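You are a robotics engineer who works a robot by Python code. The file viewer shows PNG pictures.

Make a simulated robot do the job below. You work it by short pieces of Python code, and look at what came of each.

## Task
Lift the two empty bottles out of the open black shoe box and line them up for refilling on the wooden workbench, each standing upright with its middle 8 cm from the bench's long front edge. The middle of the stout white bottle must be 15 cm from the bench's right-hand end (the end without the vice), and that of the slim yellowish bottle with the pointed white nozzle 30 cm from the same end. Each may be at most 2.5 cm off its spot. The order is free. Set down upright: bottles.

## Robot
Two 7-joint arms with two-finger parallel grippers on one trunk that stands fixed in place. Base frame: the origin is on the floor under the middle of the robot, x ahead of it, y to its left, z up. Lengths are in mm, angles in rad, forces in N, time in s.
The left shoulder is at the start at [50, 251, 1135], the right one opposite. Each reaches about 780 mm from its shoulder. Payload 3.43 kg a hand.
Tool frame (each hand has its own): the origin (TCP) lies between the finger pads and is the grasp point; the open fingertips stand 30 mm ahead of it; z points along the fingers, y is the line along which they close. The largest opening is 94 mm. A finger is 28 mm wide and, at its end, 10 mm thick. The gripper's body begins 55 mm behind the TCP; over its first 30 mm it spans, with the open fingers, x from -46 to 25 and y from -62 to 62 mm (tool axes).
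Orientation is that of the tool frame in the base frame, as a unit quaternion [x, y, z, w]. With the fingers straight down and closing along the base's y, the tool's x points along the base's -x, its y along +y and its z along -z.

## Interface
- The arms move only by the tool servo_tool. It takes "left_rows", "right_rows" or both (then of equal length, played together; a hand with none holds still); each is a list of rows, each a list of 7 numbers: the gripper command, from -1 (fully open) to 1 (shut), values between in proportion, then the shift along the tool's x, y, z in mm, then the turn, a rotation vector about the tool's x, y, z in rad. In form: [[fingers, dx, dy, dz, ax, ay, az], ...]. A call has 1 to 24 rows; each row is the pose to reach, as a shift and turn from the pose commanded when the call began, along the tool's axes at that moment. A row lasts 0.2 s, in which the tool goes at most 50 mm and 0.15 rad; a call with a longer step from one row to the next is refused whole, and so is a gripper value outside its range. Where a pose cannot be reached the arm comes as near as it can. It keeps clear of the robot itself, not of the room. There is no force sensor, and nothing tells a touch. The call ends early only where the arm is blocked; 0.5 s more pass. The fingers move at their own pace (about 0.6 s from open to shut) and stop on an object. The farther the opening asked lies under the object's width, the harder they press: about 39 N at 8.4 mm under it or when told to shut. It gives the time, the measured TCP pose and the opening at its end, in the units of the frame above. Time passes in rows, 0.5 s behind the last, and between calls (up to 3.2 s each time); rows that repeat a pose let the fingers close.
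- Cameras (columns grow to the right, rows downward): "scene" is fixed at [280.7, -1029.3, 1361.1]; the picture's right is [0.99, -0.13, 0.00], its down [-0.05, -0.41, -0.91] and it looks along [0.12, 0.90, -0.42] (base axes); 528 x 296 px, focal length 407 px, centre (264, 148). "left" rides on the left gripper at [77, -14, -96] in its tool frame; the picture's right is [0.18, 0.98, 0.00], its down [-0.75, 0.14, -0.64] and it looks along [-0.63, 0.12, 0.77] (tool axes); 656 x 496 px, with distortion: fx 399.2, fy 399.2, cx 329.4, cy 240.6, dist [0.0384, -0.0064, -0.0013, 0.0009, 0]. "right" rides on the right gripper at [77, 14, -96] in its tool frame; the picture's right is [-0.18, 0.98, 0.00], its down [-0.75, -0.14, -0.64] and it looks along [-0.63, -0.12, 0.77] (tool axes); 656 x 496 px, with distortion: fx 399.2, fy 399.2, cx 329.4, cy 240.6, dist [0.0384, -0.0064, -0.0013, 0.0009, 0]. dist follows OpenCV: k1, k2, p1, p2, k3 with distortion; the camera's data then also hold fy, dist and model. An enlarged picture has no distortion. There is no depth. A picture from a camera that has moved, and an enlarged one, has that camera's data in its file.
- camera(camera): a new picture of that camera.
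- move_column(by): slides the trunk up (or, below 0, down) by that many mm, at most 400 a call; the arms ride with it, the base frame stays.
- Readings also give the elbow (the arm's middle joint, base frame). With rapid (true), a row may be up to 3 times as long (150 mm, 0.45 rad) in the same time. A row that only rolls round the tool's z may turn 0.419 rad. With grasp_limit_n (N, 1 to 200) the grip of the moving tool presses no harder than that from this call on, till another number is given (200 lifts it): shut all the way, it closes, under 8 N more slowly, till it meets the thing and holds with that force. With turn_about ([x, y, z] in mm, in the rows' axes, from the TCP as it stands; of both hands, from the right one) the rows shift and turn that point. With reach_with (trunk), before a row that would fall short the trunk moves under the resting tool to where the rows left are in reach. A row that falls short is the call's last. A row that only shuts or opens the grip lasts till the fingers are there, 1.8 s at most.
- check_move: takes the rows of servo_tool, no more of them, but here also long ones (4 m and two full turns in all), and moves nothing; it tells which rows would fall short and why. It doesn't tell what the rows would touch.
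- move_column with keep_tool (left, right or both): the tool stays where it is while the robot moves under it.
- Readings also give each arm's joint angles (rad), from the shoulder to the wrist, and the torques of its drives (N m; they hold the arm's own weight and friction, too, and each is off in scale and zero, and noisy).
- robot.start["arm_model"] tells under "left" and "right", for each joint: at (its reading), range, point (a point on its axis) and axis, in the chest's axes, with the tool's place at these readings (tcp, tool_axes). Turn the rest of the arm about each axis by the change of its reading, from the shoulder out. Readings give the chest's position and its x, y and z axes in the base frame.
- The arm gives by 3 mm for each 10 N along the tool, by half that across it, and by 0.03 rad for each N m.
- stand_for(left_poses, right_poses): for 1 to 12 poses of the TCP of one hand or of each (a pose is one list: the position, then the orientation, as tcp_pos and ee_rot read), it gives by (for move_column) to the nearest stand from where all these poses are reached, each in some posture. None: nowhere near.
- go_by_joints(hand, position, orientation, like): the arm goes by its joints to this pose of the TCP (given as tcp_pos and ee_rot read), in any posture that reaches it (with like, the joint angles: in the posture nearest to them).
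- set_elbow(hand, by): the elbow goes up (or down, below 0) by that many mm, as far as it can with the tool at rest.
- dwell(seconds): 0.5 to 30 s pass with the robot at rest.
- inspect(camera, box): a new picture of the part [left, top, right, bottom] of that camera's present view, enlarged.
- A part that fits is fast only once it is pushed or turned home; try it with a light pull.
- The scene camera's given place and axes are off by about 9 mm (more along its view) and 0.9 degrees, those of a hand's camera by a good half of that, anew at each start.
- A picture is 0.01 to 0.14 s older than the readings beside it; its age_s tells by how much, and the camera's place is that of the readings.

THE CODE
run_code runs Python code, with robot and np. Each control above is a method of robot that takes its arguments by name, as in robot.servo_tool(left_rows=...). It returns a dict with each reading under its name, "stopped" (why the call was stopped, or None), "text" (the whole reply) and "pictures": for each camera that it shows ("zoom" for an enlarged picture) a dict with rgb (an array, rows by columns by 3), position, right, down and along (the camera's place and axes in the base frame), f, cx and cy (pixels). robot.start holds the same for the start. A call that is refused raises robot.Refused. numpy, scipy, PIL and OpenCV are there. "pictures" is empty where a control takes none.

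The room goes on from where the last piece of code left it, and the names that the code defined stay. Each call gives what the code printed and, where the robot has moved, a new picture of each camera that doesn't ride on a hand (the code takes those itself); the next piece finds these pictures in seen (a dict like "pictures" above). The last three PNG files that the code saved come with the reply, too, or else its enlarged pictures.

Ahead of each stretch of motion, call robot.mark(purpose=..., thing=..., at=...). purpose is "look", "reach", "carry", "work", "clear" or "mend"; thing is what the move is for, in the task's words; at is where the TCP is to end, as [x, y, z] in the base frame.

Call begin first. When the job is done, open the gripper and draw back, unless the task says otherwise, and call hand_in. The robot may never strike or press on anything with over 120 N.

Request:
begin()

```text
The code runs in /workdir/runs/start0.
t: 0.0
left_tcp_pos: [279.3, -2.3, 1203.5]
left_ee_rot: [-0.001, 1.0, -0.001, 0.0]
left_opening: 94.1
left_joint angles: [2.267, 0.159, -1.401, 1.639, -0.852, 1.756, -1.529]
left_joint torques: [9.81, 2.76, 4.66, -3.19, -0.05, -0.13, -0.02]
left_elbow: [277.1, 278.5, 1324.7]
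right_tcp_pos: [221.6, -336.6, 1114.6]
right_ee_rot: [0.0, 1.0, 0.0, 0.0]
right_opening: 94.1
right_joint angles: [0.469, 1.885, 0.187, 2.374, -0.874, 1.792, -2.307]
right_joint torques: [3.09, 6.59, 3.49, -3.14, -0.02, 0.09, -0.08]
right_elbow: [25.5, -533.9, 1227.4]
trunk travel left (down, up): [-350.0, 82.0]
chest position: [-1.7, -0.8, 1134.9]
chest axes: [[1.0, 0.0, 0.0], [0.0, 1.0, 0.0], [0.0, 0.0, 1.0]]
at 0 s; pictures: scene
```

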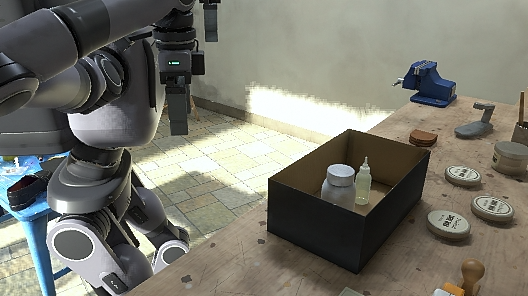

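```python
from PIL import Image
import cv2, json
print(robot.start.keys())
print(robot.start['arm_model'])
def save(p,name,scale=1):
    im=Image.fromarray(np.asarray(p['rgb']).astype(np.uint8))
    if scale!=1: im=im.resize((int(im.width*scale),int(im.height*scale)),Image.LANCZOS)
    im.save(name)
def meta(p): return {k:v for k,v in p.items() if k!='rgb'}
P={}
for c in ['scene','left','right']:
    r=robot.camera(camera=c); P[c]=r['pictures'][c]; print(c,meta(P[c]))
save(P['scene'],'scene.png',3);save(P['left'],'left.png',1.5);save(P['right'],'right.png',1.5)
```

```text
dict_keys(['stopped', 'text', 't', 'left_tcp_pos', 'left_ee_rot', 'left_opening', 'left_joint angles', 'left_joint torques', 'left_elbow', 'right_tcp_pos', 'right_ee_rot', 'right_opening', 'right_joint angles', 'right_joint torques', 'right_elbow', 'trunk travel left (down, up)', 'chest position', 'chest axes', 'pictures', 'arm_model'])
{'left': {'at': [2.26631, 0.15952, -1.40098, 1.63939, -0.8519, 1.75632, -1.52856], 'range': [[-1.15192, 2.96706], [-0.40143, 2.56563], [-2.56563, 2.56563], [0.03491, 2.51327], [-2.86234, 2.86234], [-2.00713, 2.00713], [-3.00197, 3.00197]], 'point': [[50.0, 186.7, 0.0], [50.0, 251.1, 0.0], [117.7, 265.3, 56.5], [275.8, 279.0, 192.9], [287.3, 190.3, 223.0], [279.4, -1.9, 259.5], [279.4, -2.0, 204.5]], 'axis': [[0.0, -1.0, 0.0], [-0.6408, 0.0, 0.7677], [-0.7579, -0.1589, -0.6327], [0.6522, -0.1669, -0.7394], [0.04, 0.9817, -0.1863], [0.9992, -0.0408, -0.0001], [0.0001, 0.0018, 1.0]], 'slides': [False, False, False, False, False, False, False], 'tcp': [279.4, -2.3, 69.5], 'tool_axes': [[-1.0, -0.0014, 0.0001], [-0.0014, 1.0, -0.0018], [-0.0001, -0.0018, -1.0]]}, 'right': {'at': [0.47002, 1.88565, 0.1871, 2.374, -0.87511, 1.79245, -2.30663], 'range': [[-1.15192, 2.96706], [-0.40143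, 2.56563], [-2.56563, 2.56563], [0.03491, 2.51327], [-2.86234, 2.86234], [-2.00713, 2.00713], [-3.00197, 3.00197]], 'point': [[50.0, -186.7, 0.0], [50.0, -251.1, 0.0], [37.5, -336.0, 24.6], [24.2, -533.0, 94.2], [93.9, -478.6, 127.0], [221.9, -336.8, 170.1], [221.9, -336.8, 115.1]], 'axis': [[0.0, -1.0, 0.0], [-0.8915, 0.0, -0.4529], [-0.1402, -0.9509, 0.276], [-0.5891, 0.3042, 0.7486], [0.6536, 0.7242, 0.22], [-0.7424, 0.67, -0.0003], [0.0003, 0.0, -1.0]], 'slides': [False, False, False, False, False, False, False], 'tcp': [222.0, -336.8, -19.9], 'tool_axes': [[-1.0, -0.0016, -0.0003], [-0.0016, 1.0, 0.0], [0.0003, 0.0, -1.0]]}}
scene {'position': array([  280.7, -1029.3,  1361.1]), 'right': array([ 0.9917, -0.1282,  0.    ]), 'down': array([-0.0535, -0.4137, -0.9088]), 'along': array([ 0.1165,  0.9013, -0.4172]), 'f': 406.6, 'cx': 264.0, 'cy': 148.0, 'age_s': 0.112}
left {'position': array([ 203.2,  -17.5, 1300.2]), 'right': array([-0.1871,  0.9824, -0.0028]), 'down': array([0.7528, 0.1452, 0.642 ]), 'along': array([ 0.6311,  0.1179, -0.7667]), 'f': 399.2, 'cx': 329.4, 'cy': 240.6, 'fy': 399.2, 'dist': array([ 0.0384, -0.0064, -0.0013,  0.0009,  0.    ]), 'model': 'radial', 'age_s': 0.103}
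right {'position': array([ 146.1, -322.1, 1211. ]), 'right': array([1.828e-01, 9.831e-01, 7.000e-04]), 'down': array([ 0.7534, -0.1406,  0.6423]), 'along': array([ 0.6317, -0.1169, -0.7664]), 'f': 399.2, 'cx': 329.4, 'cy': 240.6, 'fy': 399.2, 'dist': array([ 0.0384, -0.0064, -0.0013,  0.0009,  0.    ]), 'model': 'radial', 'age_s': 0.116}
at 0 s; pictures: scene.png, left.png, right.png
```

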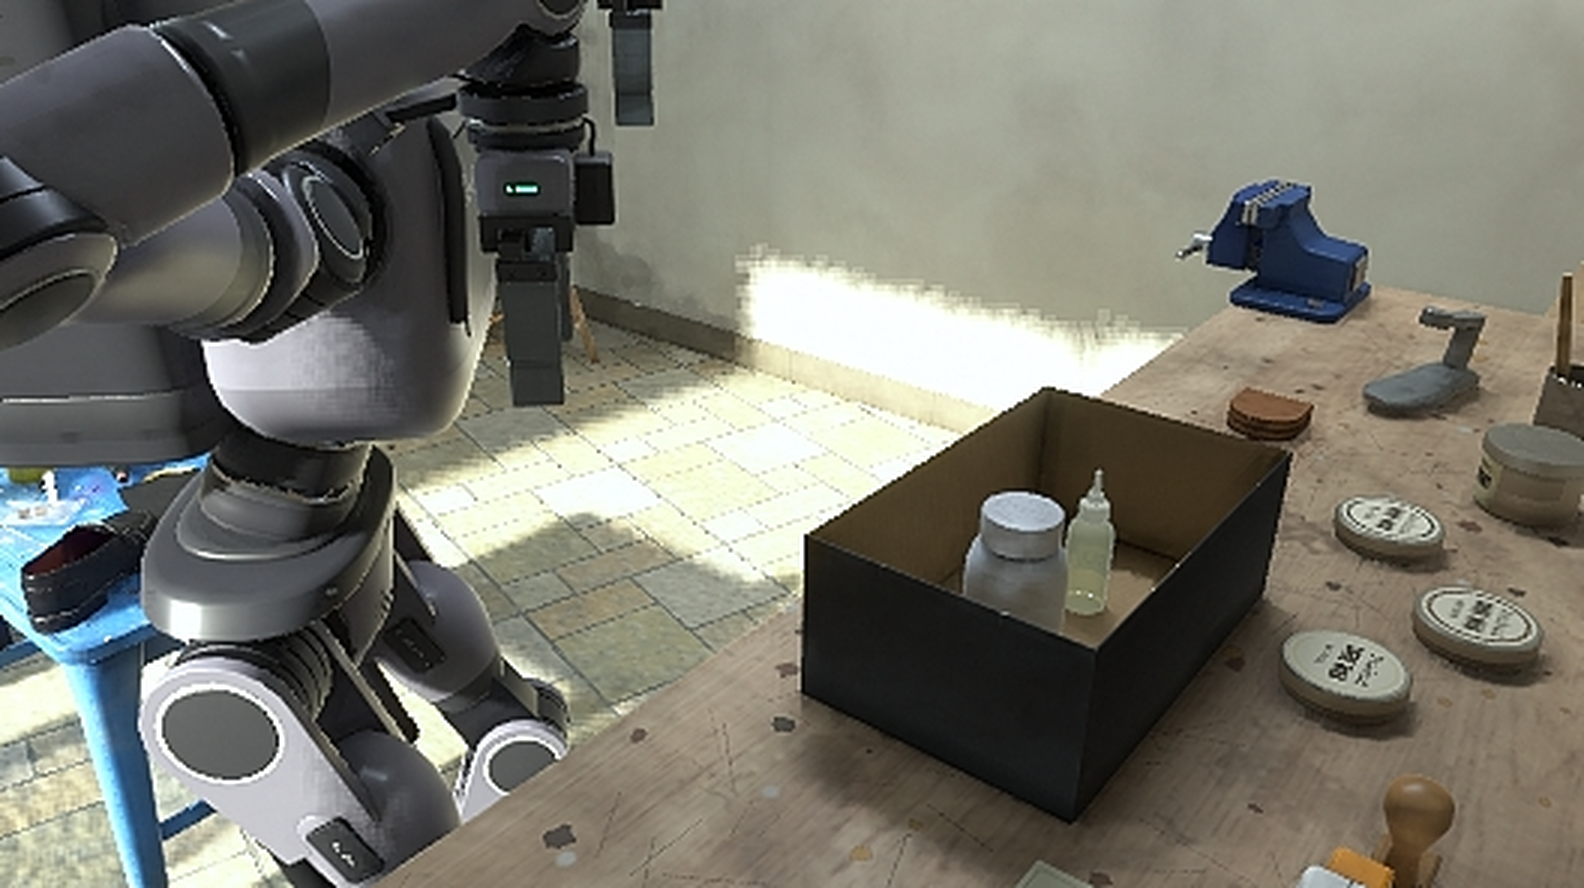

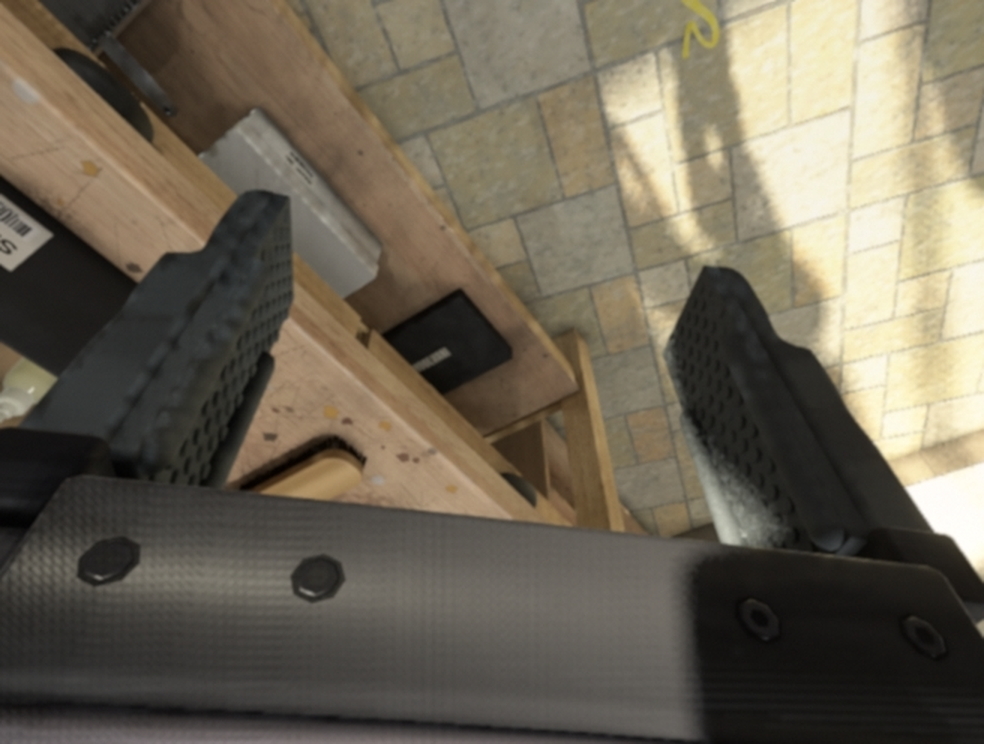

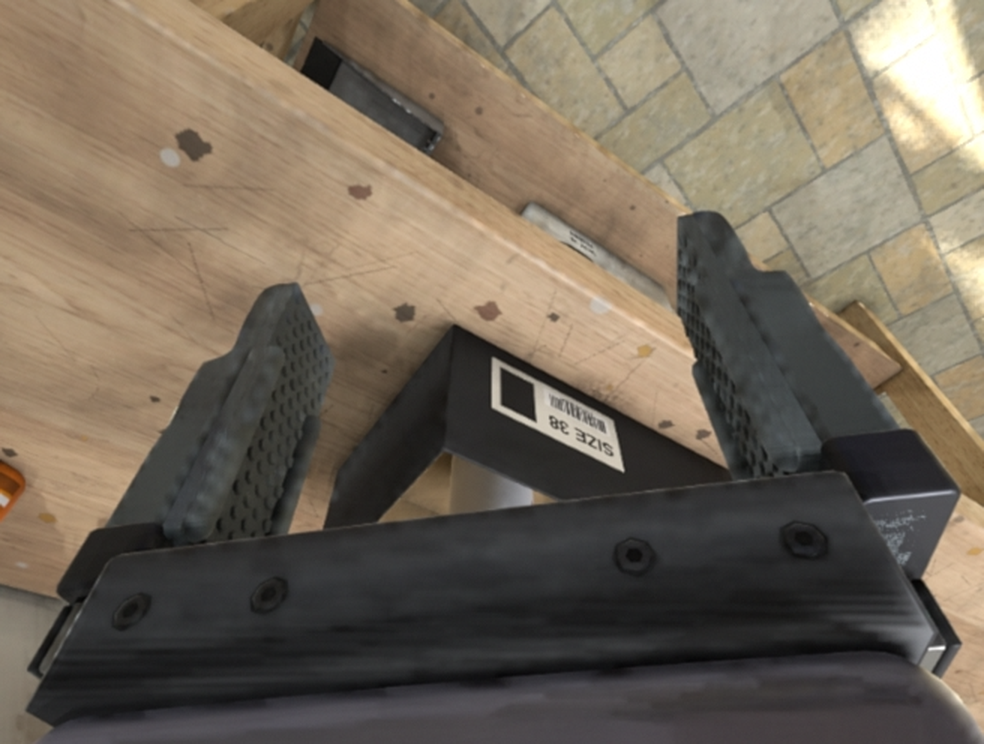

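```python
def ray(p,u,v):
    if 'dist' in p and p.get('dist') is not None:
        K=np.array([[p['f'],0,p['cx']],[0,p.get('fy',p['f']),p['cy']],[0,0,1]])
        x,y=cv2.undistortPoints(np.array([[[u,v]]],float),K,np.array(p['dist'],float))[0,0]
    else:
        x=(u-p['cx'])/p['f'];y=(v-p['cy'])/p['f']
    d=np.array(p['along'])+x*np.array(p['right'])+y*np.array(p['down'])
    return np.array(p['position'],float),d/np.linalg.norm(d)
def onz(p,u,v,z):
    o,d=ray(p,u,v); return o+d*(z-o[2])/d[2]
def proj(p,X):
    X=np.array(X,float)-p['position']
    x=X@p['right']/(X@p['along']);y=X@p['down']/(X@p['along'])
    if 'dist' in p and p.get('dist') is not None:
        k1,k2,p1,p2,k3=p['dist'];r2=x*x+y*y;s=1+k1*r2+k2*r2*r2
        x,y=x*s+2*p1*x*y+p2*(r2+2*x*x),y*s+p1*(r2+2*y*y)+2*p2*x*y
    return np.array([p['cx']+p['f']*x,p['cy']+p['f']*y])
def tri(obs):
    A=np.zeros((3,3));b=np.zeros(3);rs=[]
    for p,u,v in obs:
        o,d=ray(p,u,v);M=np.eye(3)-np.outer(d,d);A+=M;b+=M@o;rs.append((M,o))
    X=np.linalg.solve(A,b)
    return X,[round(float(np.linalg.norm(M@(X-o))),1) for M,o in rs]
np.set_printoptions(precision=2,suppress=True)
Z={}
for n,b in [('box',[255,115,445,285]),('bot',[305,145,395,225]),('near',[110,190,400,296])]:
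    r=robot.inspect(camera='scene',box=b); Z[n]=r['pictures']['zoom']; print(n,Z[n]['rgb'].shape,meta(Z[n])); save(Z[n],n+'.png')
```

```text
box (296, 528, 3) {'position': array([  280.7, -1029.3,  1361.1]), 'right': array([ 0.99, -0.13,  0.  ]), 'down': array([-0.05, -0.41, -0.91]), 'along': array([ 0.12,  0.9 , -0.42]), 'f': 708.0, 'cx': 114.3, 'cy': 57.5, 'age_s': 0.112}
bot (296, 528, 3) {'position': array([  280.7, -1029.3,  1361.1]), 'right': array([ 0.99, -0.13,  0.  ]), 'down': array([-0.05, -0.41, -0.91]), 'along': array([ 0.12,  0.9 , -0.42]), 'f': 1504.5, 'cx': -54.2, 'cy': 11.1, 'age_s': 0.112}
near (296, 528, 3) {'position': array([  280.7, -1029.3,  1361.1]), 'right': array([ 0.99, -0.13,  0.  ]), 'down': array([-0.05, -0.41, -0.91]), 'along': array([ 0.12,  0.9 , -0.42]), 'f': 740.3, 'cx': 280.4, 'cy': 26.5, 'age_s': 0.112}
at 0 s; pictures: box.png, bot.png, near.png
```

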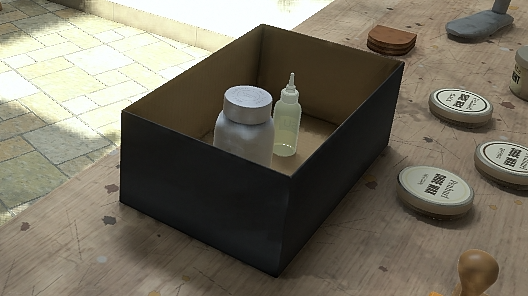

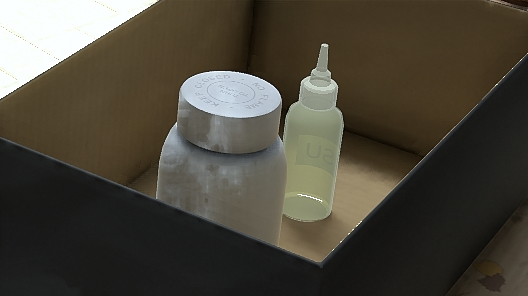

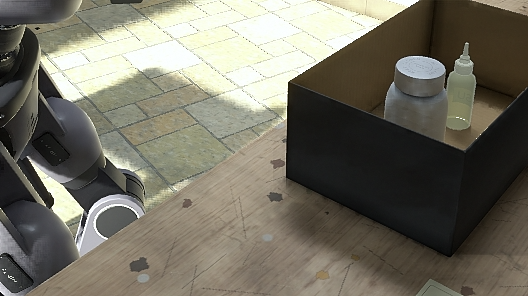

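```python
S,Rr,L=P['scene'],P['right'],P['left']
M={'dark':((558,836),(193,145)),'white':((566,859),(169,157)),'brown':((638,735),(360,191)),'dark2':((783,724),(404,313)),'brown2':((788,668),(487,311)),'white2':((769,792),(316,310)),'boxb':((803,692),(456,325)),'boxt':((806,537),(446,451))}
for k,(a,b) in M.items():
    print(k,tri([(S,a[0]/3,a[1]/3),(Rr,b[0]/1.5,b[1]/1.5)]))
for k,(a,b) in {'orange':((90,168),(645,351)),'wh':((25,92),(600,304)),'br':((133,267),(704,434))}.items():
    print(k,tri([(L,a[0]/1.5,a[1]/1.5),(Rr,b[0]/1.5,b[1]/1.5)]))
```

```text
dark (array([ 226.99, -501.49,  891.36]), [6.9, 6.9])
white (array([ 231.48, -518.06,  889.9 ]), [6.5, 6.5])
brown (array([ 268.69, -422.2 ,  893.04]), [4.2, 4.2])
dark2 (array([ 355.7 , -421.4 ,  891.57]), [2.5, 2.5])
brown2 (array([ 364.34, -367.51,  893.67]), [1.0, 1.0])
white2 (array([ 342.41, -477.84,  889.19]), [4.5, 4.5])
boxb (array([ 372.01, -390.36,  891.27]), [2.1, 2.1])
boxt (array([ 372.22, -389.51, 1003.01]), [0.5, 0.5])
orange (array([ 425.63, -266.45,  884.53]), [0.1, 0.1])
wh (array([ 380.22, -294.54,  884.42]), [0.1, 0.1])
br (array([ 479.64, -233.58,  919.15]), [0.2, 0.2])
at 0 s; pictures: none, as the robot has not moved
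```

```python
zb=888
for k,(u,v) in {'t1':(806,537),'t2':(1096,652),'t3':(1291,452),'t4':(1046,387)}.items(): print(k,onz(S,u/3,v/3,zb+112))
for k,(u,v) in {'b1':(803,692),'b2':(1074,822),'b3':(1263,598)}.items(): print(k,onz(S,u/3,v/3,zb))
print('edge scene')
for (u,v) in [(372,886),(600,733),(800,595),(1110,389),(1228,306),(1375,287),(1550,317)]: print(onz(S,u/3,v/3,zb))
print('edge right')
for (u,v) in [(192,0),(400,138),(670,311),(984,505)]: print(onz(Rr,u/1.5,v/1.5,zb))
print('edge left')
for (u,v) in [(0,7),(205,200),(400,390),(530,520)]: print(onz(L,u/1.5,v/1.5,zb))
B=Z['bot']
print('slim base',onz(B,307,207,zb+3))
for z in range(980,1030,10): print(z,'slim tip',onz(B,324,44,z),'stout top',onz(B,230,94,z))
for n,c,b in [('r1','right',[0,230,200,496]),('l1','left',[0,200,120,320]),('r2','right',[200,180,460,380])]:
    r=robot.inspect(camera=c,box=b); Z[n]=r['pictures']['zoom']; save(Z[n],n+'.png')
```

```text
t1 [ 372.59 -384.81 1000.  ]
t2 [ 504.45 -525.17 1000.  ]
t3 [ 726.01 -307.25 1000.  ]
t4 [ 594.36 -167.88 1000.  ]
b1 [ 370.74 -387.96  888.  ]
b2 [ 503.56 -525.98  888.  ]
b3 [ 718.88 -318.17  888.  ]
edge scene
[ 125.84 -525.13  888.  ]
[ 241.6  -413.38  888.  ]
[ 384.65 -270.8   888.  ]
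[755.34  85.51 888.  ]
[998.54 328.49 888.  ]
[1222.03  378.32  888.  ]
[1363.54  238.89  888.  ]
edge right
[ 173.5  -468.81  888.  ]
[ 250.58 -392.42  888.  ]
[ 391.57 -250.26  888.  ]
[648.3  11.5 888. ]
edge left
[ 330.85 -291.44  888.  ]
[ 432.55 -189.36  888.  ]
[594.1  -33.96 888.  ]
[769.45 131.12 888.  ]
slim base [ 585.85 -312.43  891.  ]
980 slim tip [ 598.63 -279.41  980.  ] stout top [ 526.09 -332.56  980.  ]
990 slim tip [ 590.29 -299.09  990.  ] stout top [ 519.66 -350.84  990.  ]
1000 slim tip [ 581.94 -318.77 1000.  ] stout top [ 513.22 -369.13 1000.  ]
1010 slim tip [ 573.6  -338.44 1010.  ] stout top [ 506.78 -387.41 1010.  ]
1020 slim tip [ 565.26 -358.12 1020.  ] stout top [ 500.34 -405.69 1020.  ]
at 0 s; pictures: r1.png, l1.png, r2.png
```

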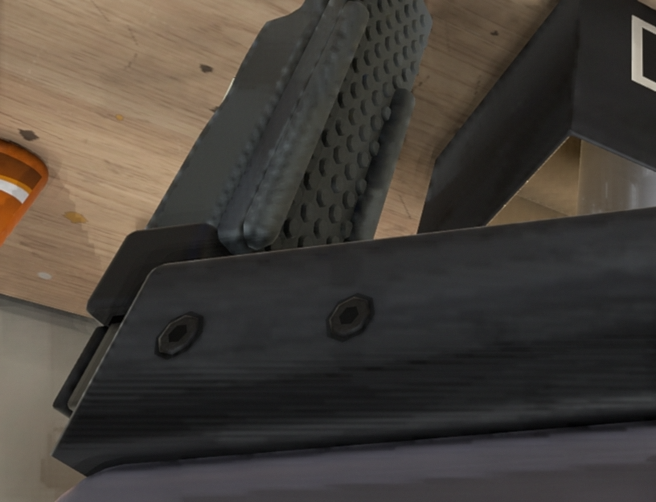

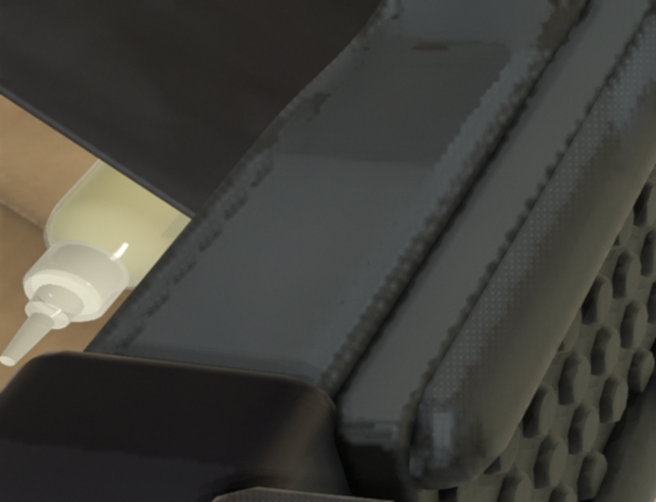

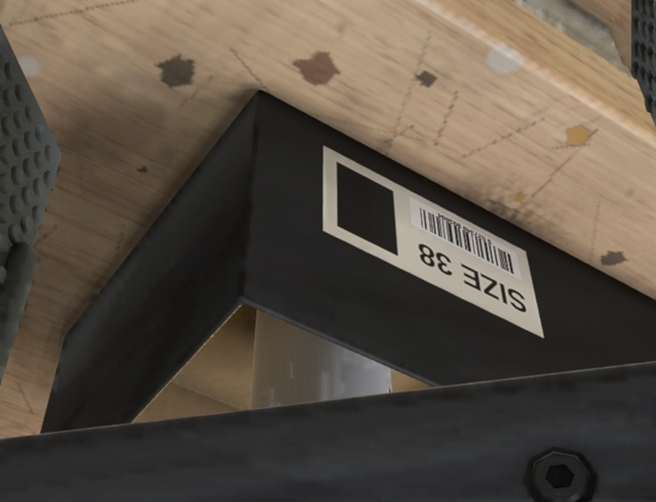

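```python
for (u,v) in [(0,295),(45,306),(88,317)]: print(onz(Z['r1'],u,v,zb))
for (u,v) in [(0,0),(0,200),(0,400),(0,580)]: print((u,v),onz(Rr,u/1.5,v/1.5,zb))
for (u,v) in [(124,296),(264,296),(400,296),(528,296)]: print((u,v),onz(S,u,v,zb))
print(tri([(B,324,45),(Z['l1'],7,360)]))
print(tri([(B,318,96),(Z['l1'],77,278)]))
print(onz(Z['r1'],20,190,zb+10))
for n,c,b in [('s1','scene',[320,236,528,296]),('s2','scene',[380,40,528,160]),('r3','right',[0,0,330,250])]:
    r=robot.inspect(camera=c,box=b); Z[n]=r['pictures']['zoom']; save(Z[n],n+'.png',1.5)
```

```text
[ 599.02 -915.7   888.  ]
[ 620.29 -891.87  888.  ]
[ 642.02 -868.79  888.  ]
(0, 0) [ 159.14 -554.75  888.  ]
(0, 200) [ 245.29 -623.78  888.  ]
(0, 400) [ 383.3  -732.31  888.  ]
(0, 580) [ 600.   -900.06  888.  ]
(124, 296) [ 126.1  -526.56  888.  ]
(264, 296) [ 342.07 -554.48  888.  ]
(400, 296) [ 551.87 -581.6   888.  ]
(528, 296) [ 749.33 -607.13  888.  ]
(array([ 584.16, -314.19,  997.33]), [0.3, 0.3])
(array([ 584.14, -314.81,  966.11]), [0.7, 0.7])
[ 473.32 -793.3   898.  ]
at 0 s; pictures: s1.png, s2.png, r3.png
```

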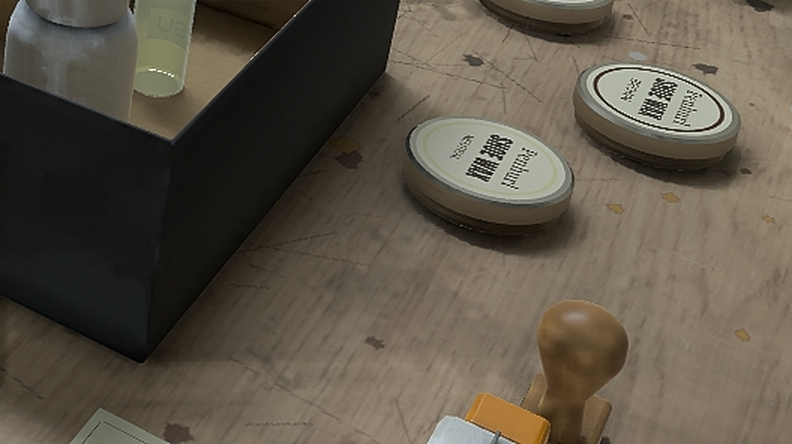

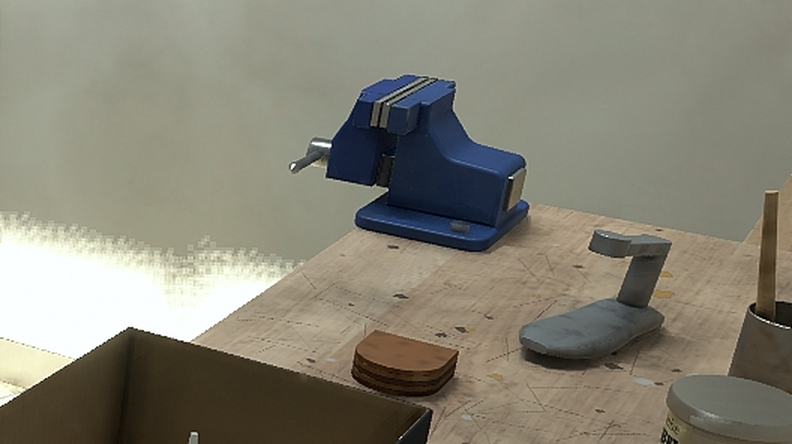

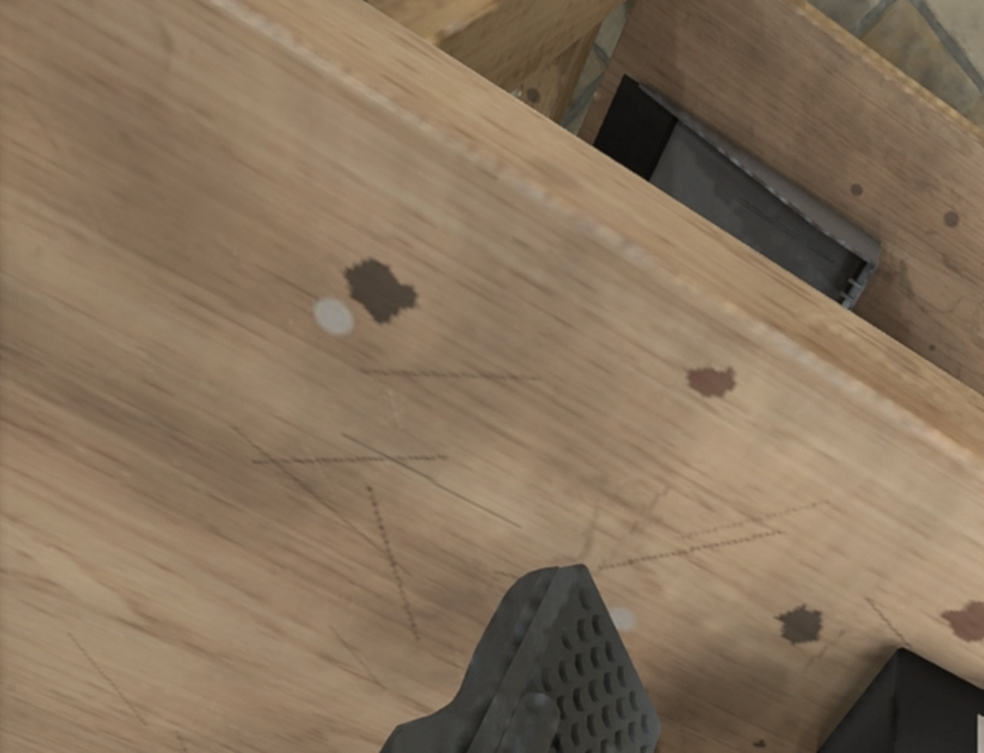

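```python
from scipy.optimize import least_squares
from scipy.spatial.transform import Rotation as Rot
def st(X): return np.array([(X[0]+X[1])/2**.5,(X[0]-X[1])/2**.5])
def xy(s,t): return np.array([(s+t)/2**.5,(s-t)/2**.5])
def circ(obs,x0):
    def f(q):
        out=[]
        for p,u,v in obs:
            o,d=ray(p,u,v);d2=d[:2]/np.linalg.norm(d[:2]);w=q[:2]-o[:2]
            out.append(abs(d2[0]*w[1]-d2[1]*w[0])-q[2])
        return out
    r=least_squares(f,x0);return r.x,r.fun
print(circ([(B,157,190),(B,284,200),(Z['r2'],253,380),(Z['r2'],391,385)],[510,-370,33]))
for (u,v) in [(210,0),(600,235),(975,465)]: X=onz(Z['r3'],u/1.5,v/1.5,zb);print(X,st(X))
for (u,v) in [(372,886),(600,733),(800,595),(1110,389),(1228,306)]: print(st(onz(S,u/3,v/3,zb)))
print('card',onz(Z['s1'],100/1.5,410/1.5,zb))
def Rdown(yaw): return Rot.from_euler('z',yaw,degrees=True)*Rot.from_quat([0,1,0,0])
for yaw in [0,-30,-45,-60]:
    q=list(Rdown(yaw).as_quat())
    poses=[[510,-370,965]+q,[510,-370,1110]+q,[584,-314,950]+q,[584,-314,1100]+q,[163,-615,965]+q,[269,-509,950]+q]
    print(yaw,robot.stand_for(right_poses=poses)['text'])
```

```text
(array([ 505.06, -390.86,   31.32]), array([ 0.78,  0.67, -0.75, -0.7 ]))
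[ 165.03 -507.22  888.  ] [-241.97  475.35]
[ 231.82 -438.74  888.  ] [-146.32  474.16]
[ 314.67 -355.36  888.  ] [-28.77 473.79]
[-282.34  460.31]
[-121.46  463.14]
[ 80.5  463.47]
[594.57 473.64]
[938.36 473.8 ]
card [ 474.92 -552.41  888.  ]
0 by: None
-30 by: None
-45 by: None
-60 by: None
at 0 s; pictures: scene
```

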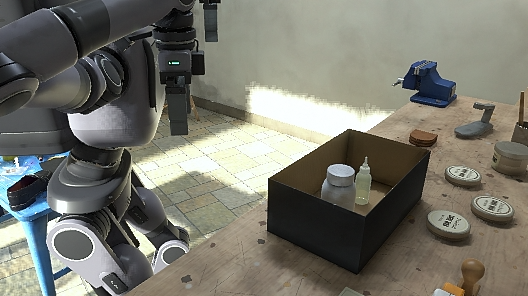

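```python
for yaw in [0,-45,45]:
    q=list(Rdown(yaw).as_quat())
    for pos in [[505,-391,975],[505,-391,1110],[584,-314,950],[584,-314,1090],[163,-615,975],[269,-509,950],[60,-715,975]]:
        print(yaw,pos,robot.stand_for(right_poses=[pos+q])['text'])
```

```text
0 [505, -391, 975] by: 0.0
0 [505, -391, 1110] by: 0.0
0 [584, -314, 950] by: 0.0
0 [584, -314, 1090] by: 0.0
0 [163, -615, 975] by: 0.0
0 [269, -509, 950] by: 0.0
0 [60, -715, 975] by: 0.0
-45 [505, -391, 975] by: 0.0
-45 [505, -391, 1110] by: 0.0
-45 [584, -314, 950] by: 0.0
-45 [584, -314, 1090] by: 0.0
-45 [163, -615, 975] by: 0.0
-45 [269, -509, 950] by: 0.0
-45 [60, -715, 975] by: 0.0
45 [505, -391, 975] by: 0.0
45 [505, -391, 1110] by: 0.0
45 [584, -314, 950] by: 0.0
45 [584, -314, 1090] by: 0.0
45 [163, -615, 975] by: 0.0
45 [269, -509, 950] by: 0.0
45 [60, -715, 975] by: 0.0
at 0 s; pictures: scene
```

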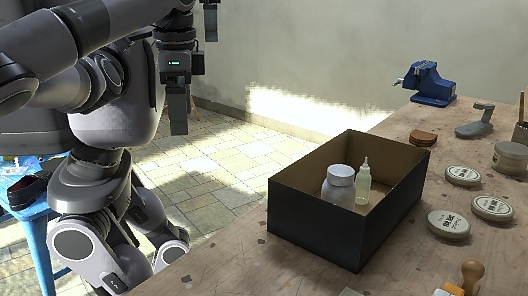

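```python
from scipy.spatial.transform import Slerp
from scipy.interpolate import CubicSpline, PchipInterpolator
cmd={'p':np.array(robot.start['right_tcp_pos'],float),'R':Rot.from_quat(robot.start['right_ee_rot']),'g':-1.0}
def gcmd(w): return float(np.clip(1-2*w/94.0,-1,1))
def plan(wps,R1=None,g1=None,vmax=42,wmax=0.12,rot_span=(0,1),g_span=(0,1),nmin=2,start=None):
    c=start or cmd
    pts=np.array([c['p']]+[np.array(w,float) for w in wps])
    d=np.r_[0,np.cumsum(np.maximum(np.linalg.norm(np.diff(pts,axis=0),axis=1),1e-3))]
    f=PchipInterpolator(d,pts) if len(pts)>2 else (lambda s: pts[0]+np.outer(np.asarray(s)/d[-1],pts[1]-pts[0]))
    ss=np.linspace(0,d[-1],400);C=f(ss);al=np.r_[0,np.cumsum(np.linalg.norm(np.diff(C,axis=0),axis=1))]+ss*1e-6
    R1=c['R'] if R1 is None else R1; g1=c['g'] if g1 is None else g1
    rv=(c['R'].inv()*R1).as_rotvec()
    for n in range(nmin,25):
        k=np.arange(n)+0.5; w=np.minimum(1,np.minimum(k,n-k)/2.0); u=np.cumsum(w)/w.sum()
        pos=f(np.interp(u*al[-1],al,ss))
        ur=np.clip((u-rot_span[0])/(rot_span[1]-rot_span[0]),0,1); ug=np.clip((u-g_span[0])/(g_span[1]-g_span[0]),0,1)
        if np.linalg.norm(np.diff(np.vstack([c['p'],pos]),axis=0),axis=1).max()<=vmax and np.diff(np.r_[0,ur]).max()*np.linalg.norm(rv)<=wmax: break
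    rows=[[float(c['g']+(g1-c['g'])*ug[i])]+[float(x) for x in c['R'].inv().apply(pos[i]-c['p'])]+[float(x) for x in rv*ur[i]] for i in range(n)]
    return rows,{'p':pts[-1].copy(),'R':R1,'g':g1}
def rep(r):
    print('t',r['t'],'stopped',r['stopped'],'tcp',r['right_tcp_pos'],'rot',r['right_ee_rot'],'open',r['right_opening'],'\n joints',r['right_joint angles'],'elbow',r['right_elbow'],'chest',r['chest position'],'\n tq',r['right_joint torques'],'left',r['left_tcp_pos'])
def go(rows,end,**kw):
    global cmd,last
    r=robot.servo_tool(right_rows=rows,**kw); last=r; rep(r)
    err=np.array(r['right_tcp_pos'])-end['p']; print(' err',err,'ang',(Rot.from_quat(r['right_ee_rot'])*end['R'].inv()).as_rotvec()*1000)
    if r['stopped'] or np.linalg.norm(err)>6: print(r['text'])
    cmd=end; return r
def pic(name,c='right',sc=1.5):
    p=robot.camera(camera=c)['pictures'][c]; P[name]=p; save(p,name+'.png',sc); return p
rows,end=plan([[505,-391,1078]],Rdown(-45))
print(len(rows)); ck=robot.check_move(right_rows=rows); print(ck['text'])
```

```text
9
every row is in reach
at 0 s; pictures: scene
```

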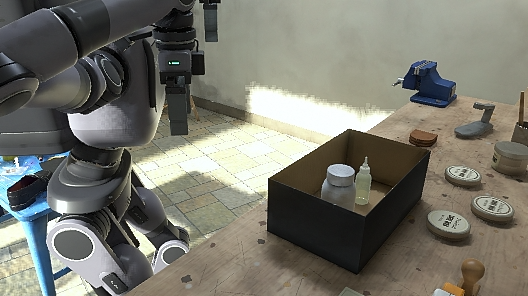

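```python
robot.mark(purpose='reach',thing='stout white bottle',at=[505,-391,975])
go(rows,end); pic('a1')
```

```text
t 2.3 stopped None tcp [506.4, -390.8, 1077.0] rot [0.38, 0.925, -0.001, -0.001] open 94.1 
 joints [-0.75, 2.442, 0.569, 1.271, -0.881, 1.431, -2.155] elbow [221.9, -432.3, 1291.6] chest [-1.7, -0.9, 1134.5] 
 tq [13.26, 4.57, 4.26, -2.99, -0.13, -0.02, -0.07] left [279.3, -2.3, 1203.6]
 err [ 1.4  0.2 -1. ] ang [-1.08  2.61  5.82]
at 2 s; pictures: scene, a1.png
```

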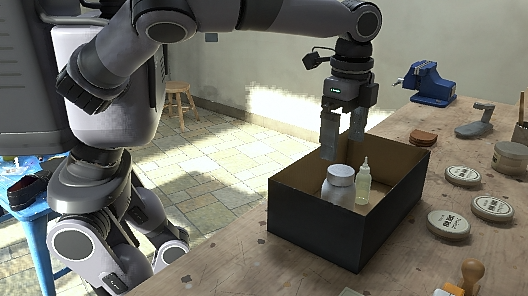

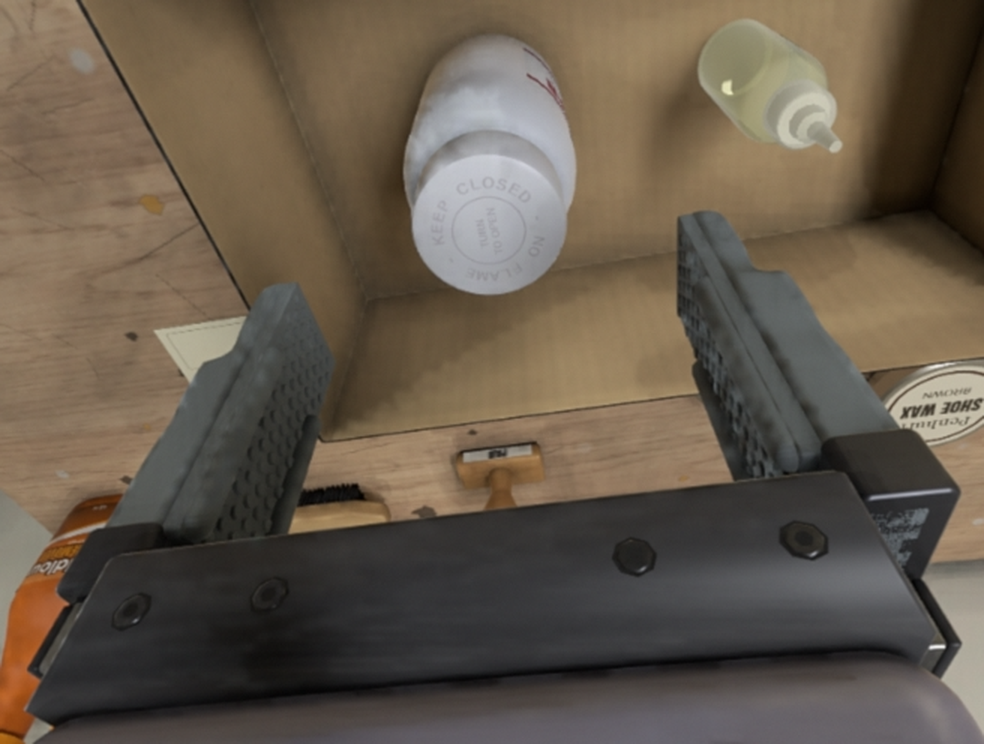

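```python
A=P['a1']
print('stout top',tri([(B,230,94),(A,490/1.5,230/1.5)]))
print('slim tip',tri([(B,324,45),(A,836/1.5,147/1.5)]),tri([(Z['l1'],7,360),(A,836/1.5,147/1.5)]))
print('box corner',tri([(S,1096/3,652/3),(A,322/1.5,441/1.5)]))
print('white2',tri([(Rr,316/1.5,310/1.5),(A,82/1.5,61/1.5)]),tri([(S,769/3,792/3),(A,82/1.5,61/1.5)]))
print('orange',tri([(S,862/3,854/3),(A,152/1.5,204/1.5)]))
print('card',tri([(Z['s1'],100/1.5,410/1.5),(A,154/1.5,329/1.5)]))
for (u,v) in [(0,490),(55,535)]: X=onz(A,u/1.5,v/1.5,zb);print(X,st(X))
for (u,v) in [(930,563),(984,558)]: X=onz(A,u/1.5,v/1.5,zb);print(X,st(X))
for u,v in [(682,214),(297,284)]: print('fingertip',onz(A,u/1.5,v/1.5,1047),st(onz(A,u/1.5,v/1.5,1047))-st(last['right_tcp_pos']))
for n,c,b in [('a1z','right',[0,280,130,400]),('a1y','right',[240,0,580,220]),('s3','scene',[295,90,405,225])]:
    r=robot.inspect(camera=c,box=b); Z[n]=r['pictures']['zoom']; save(Z[n],n+'.png',1.5)
```

```text
stout top (array([ 506.24, -394.29, 1014.25]), [1.9, 1.9])
slim tip (array([ 578.97, -323.95, 1001.51]), [1.0, 1.0]) (array([ 589.99, -322.14,  989.21]), [3.6, 3.6])
box corner (array([ 507.9 , -522.38,  998.7 ]), [2.3, 2.3])
white2 (array([ 354.04, -485.44,  880.71]), [3.4, 3.4]) (array([ 346.91, -484.03,  887.65]), [9.2, 9.2])
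orange (array([ 390.03, -535.45,  886.28]), [7.5, 7.5])
card (array([ 442.  , -586.29,  924.06]), [18.0, 18.0])
[ 369.47 -832.51  888.  ] [-327.42  849.93]
[ 413.03 -872.1   888.  ] [-324.61  908.73]
[1021.99 -494.55  888.  ] [ 372.96 1072.35]
[1049.28 -465.21  888.  ] [ 413.   1070.91]
fingertip [ 531.98 -352.82 1047.  ] [44.94 -8.77]
fingertip [ 468.16 -419.82 1047.  ] [-47.56  -6.53]
at 2 s; pictures: a1z.png, a1y.png, s3.png
```

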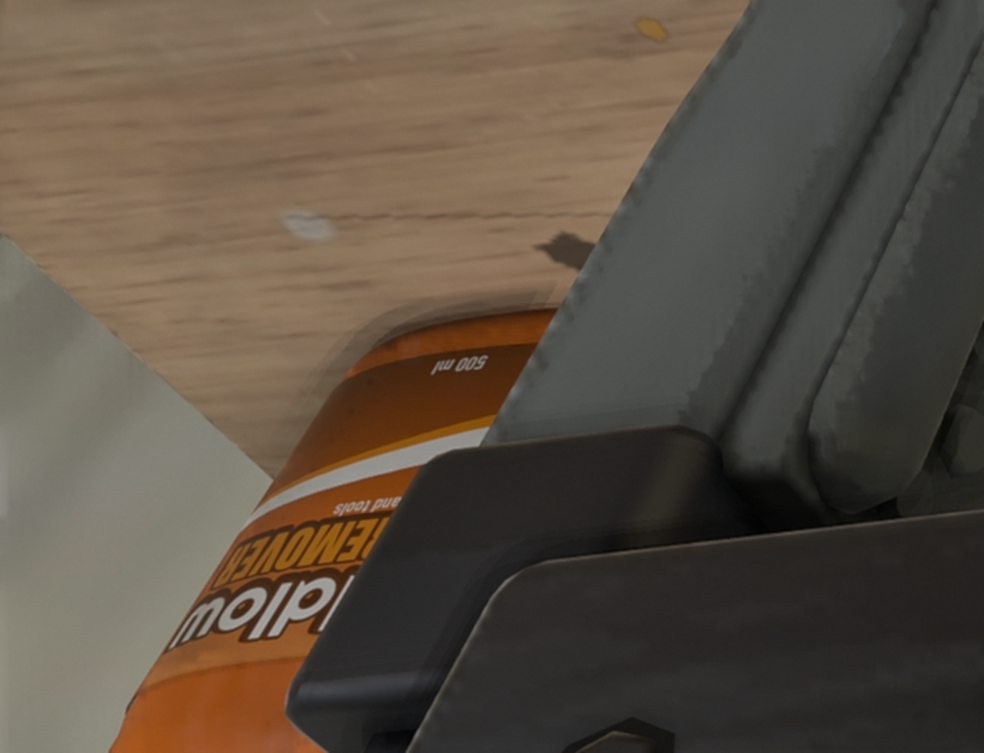

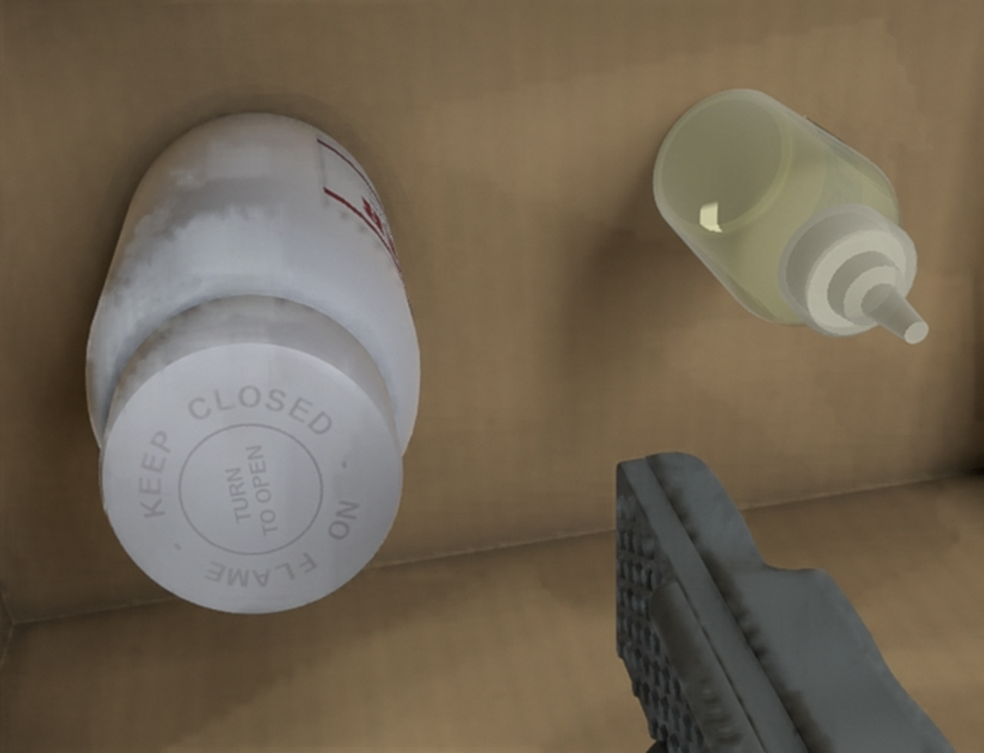

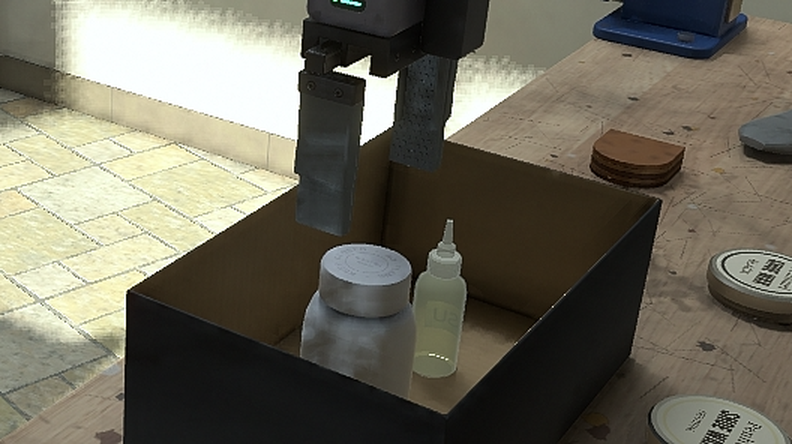

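```python
POSE={'a1':(np.array(last['right_tcp_pos']),Rot.from_quat(last['right_ee_rot'])),'right':(np.array(robot.start['right_tcp_pos']),Rot.from_quat(robot.start['right_ee_rot'])),'left':(np.array(robot.start['left_tcp_pos']),Rot.from_quat(robot.start['left_ee_rot']))}
for n,c,b in [('s4','scene',[160,205,320,296]),('a1f','right',[150,110,500,330]),('s5','scene',[330,200,500,296])]:
    r=robot.inspect(camera=c,box=b); Z[n]=r['pictures']['zoom']; save(Z[n],n+'.png',2)
```

```text
at 2 s; pictures: s4.png, a1f.png, s5.png
```

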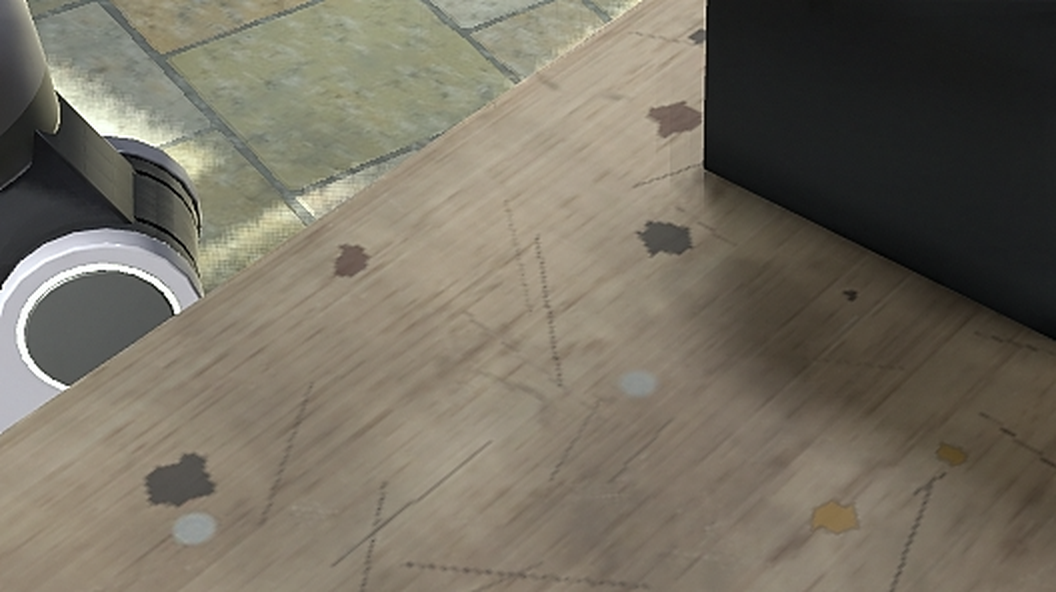

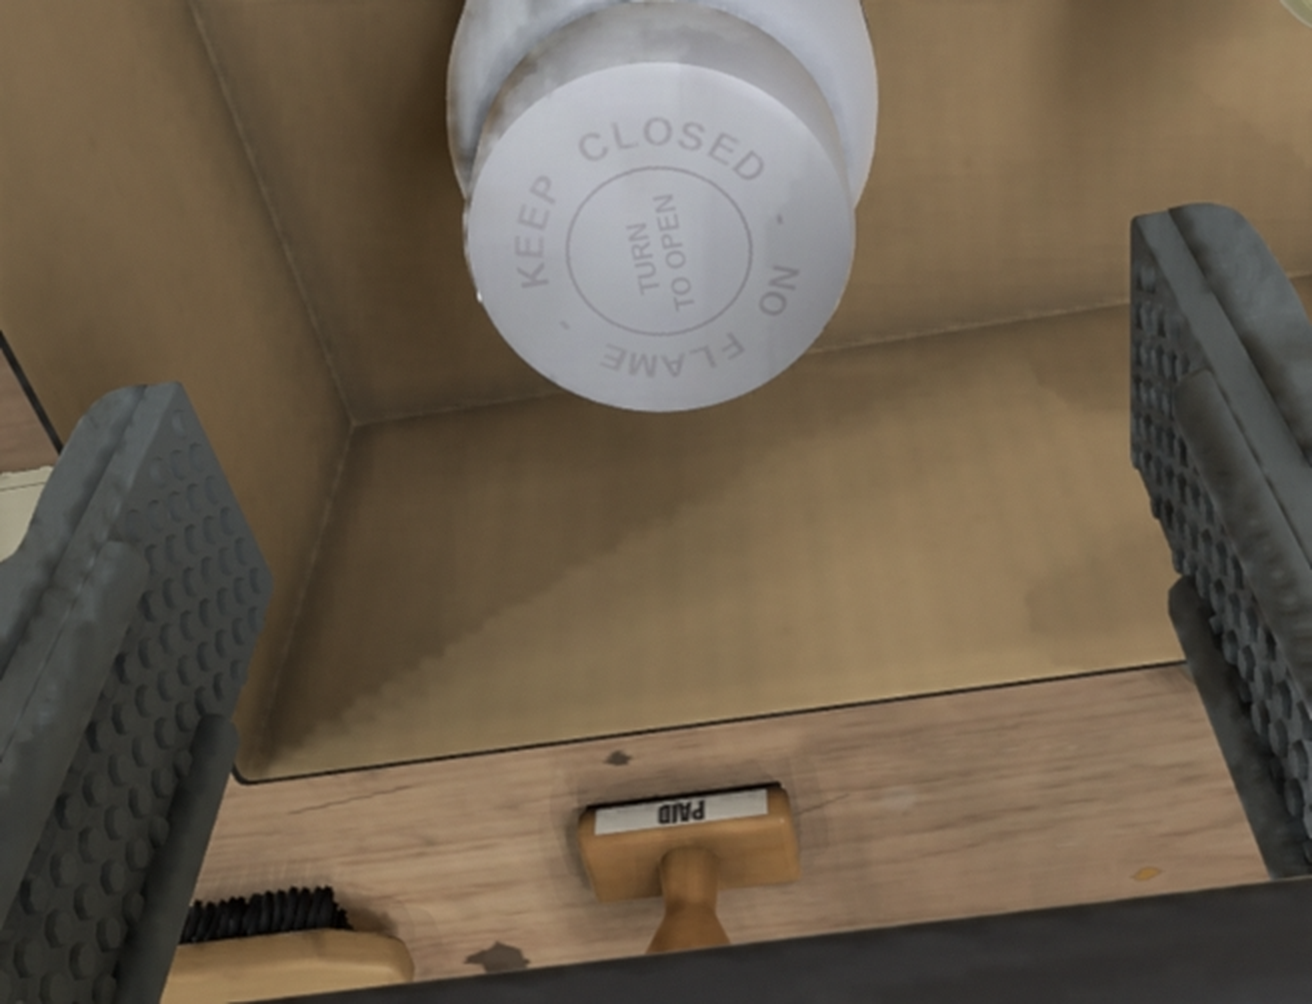

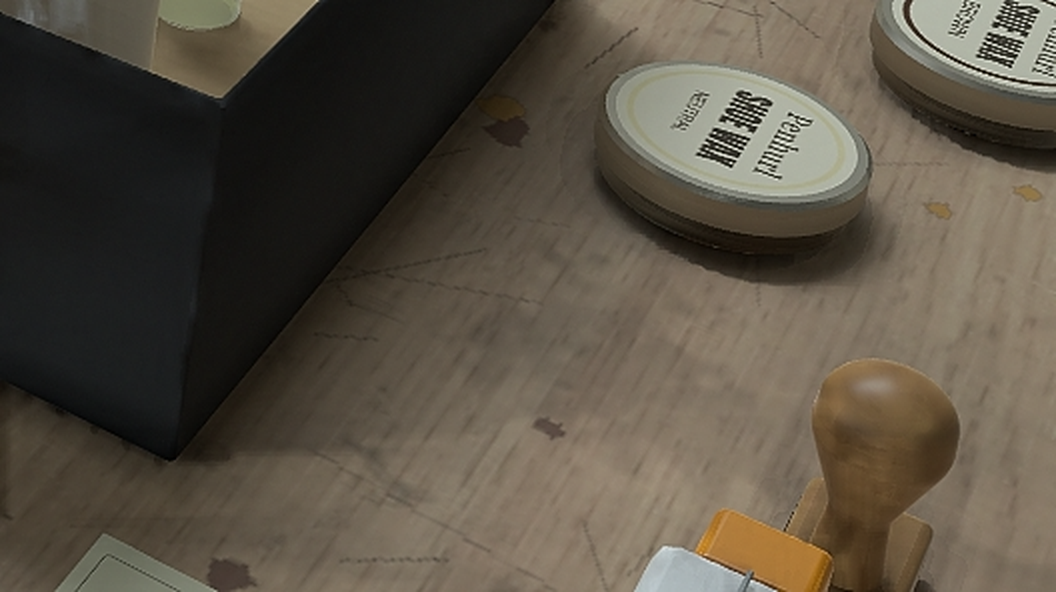

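```python
# observation: (camera key, pose key, picture, u, v)
def O(view,p,u,v,sc): return (view,p,u/sc,v/sc)
s4,s5,s3,a1f,a1y,a1z,r3,r2,r1,l1=[Z[k] for k in ['s4','s5','s3','a1f','a1y','a1z','r3','r2','r1','l1']]
PTS={
'dark':(1,[O('scene',s4,181,481,2),O('right',r3,379,290,1.5)]),
'white':(1,[O('scene',s4,194,528,2),O('right',r3,334,316,1.5)]),
'brown':(1,[O('scene',s4,351,260,2),O('right',r3,711,381,1.5)]),
'dark2':(1,[O('scene',s4,666,238,2),O('right',r3,801,625,1.5)]),
'brown2':(1,[O('scene',s4,674,119,2),O('right',r2,317,68,1)]),
'white2':(1,[O('scene',s4,637,383,2),O('right',r3,620,619,1.5),O('a1',A,82,61,1.5)]),
'tiny':(1,[O('scene',s4,851,295,2),O('right',r2,142,169,1)]),
'orange':(1,[O('scene',s4,835,517,2),O('a1',A,152,204,1.5)]),
'boxb':(1,[O('scene',s4,705,169,2),O('right',r2,259,90,1)]),
'boxt':(0,[O('scene',s3,127,291,1.5),O('right',r2,243,300,1)]),
'boxt2':(0,[O('scene',s5,222,103,2),O('a1',a1f,240,783,2)]),
'stout':(0,[O('scene',B,230,93,1),O('a1',a1f,660,251,2)]),
'slim':(0,[O('scene',B,324,45,1),O('a1',a1y,916,332,1.5),O('left',l1,7,360,1)]),
'slimb':(0,[O('scene',B,307,208,1),O('a1',a1y,724,165,1.5)]),
'o2':(1,[O('left',L,90,168,1.5),O('right',r2,577,135,1)]),
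'w3':(1,[O('left',L,25,92,1.5),O('right',r2,503,58,1)]),
'd3':(1,[O('scene',s5,549,428,2),O('a1',a1f,618,758,2)]),
'd4':(1,[O('right',r1,206,69,1),O('a1',A,132,336,1.5)]),
'w5':(1,[O('right',r1,44,275,1),O('a1',a1z,307,226,1.5)]),
'o5':(1,[O('right',r1,75,217,1),O('a1',a1z,650,28,1.5)]),
}
for k,(pl,ob) in PTS.items(): print(k,tri([o[1:] for o in ob]))
```

```text
dark (array([ 227.49, -501.73,  890.72]), [6.3, 6.3])
white (array([ 231.61, -517.6 ,  889.93]), [6.7, 6.7])
brown (array([ 268.92, -422.39,  893.28]), [4.2, 4.2])
dark2 (array([ 356.13, -421.18,  890.84]), [2.5, 2.5])
brown2 (array([ 364.44, -366.95,  892.32]), [1.6, 1.6])
white2 (array([ 347.94, -481.79,  887.13]), [9.1, 2.6, 9.0])
tiny (array([ 403.83, -450.21,  888.74]), [2.2, 2.2])
orange (array([ 389.94, -535.25,  886.53]), [7.6, 7.6])
boxb (array([ 370.83, -391.57,  891.45]), [2.0, 2.0])
boxt (array([ 370.89, -389.82, 1003.75]), [0.3, 0.3])
boxt2 (array([ 507.92, -522.12,  999.72]), [2.3, 2.3])
stout (array([ 506.06, -394.38, 1014.83]), [1.8, 1.8])
slim (array([ 583.19, -318.88,  997.06]), [2.3, 5.4, 4.5])
slimb (array([ 581.5 , -323.7 ,  897.84]), [0.4, 0.4])
o2 (array([ 426.15, -267.06,  883.44]), [0.0, 0.0])
w3 (array([ 380.54, -294.83,  884.21]), [0.1, 0.1])
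d3 (array([ 598.08, -553.95,  915.61]), [7.2, 7.2])
d4 (array([ 409.61, -632.49,  881.61]), [2.0, 2.0])
w5 (array([ 420.78, -654.48,  991.37]), [18.0, 18.0])
o5 (array([ 439.45, -676.11,  938.32]), [24.0, 24.0])
at 2 s; pictures: none, as the robot has not moved
```

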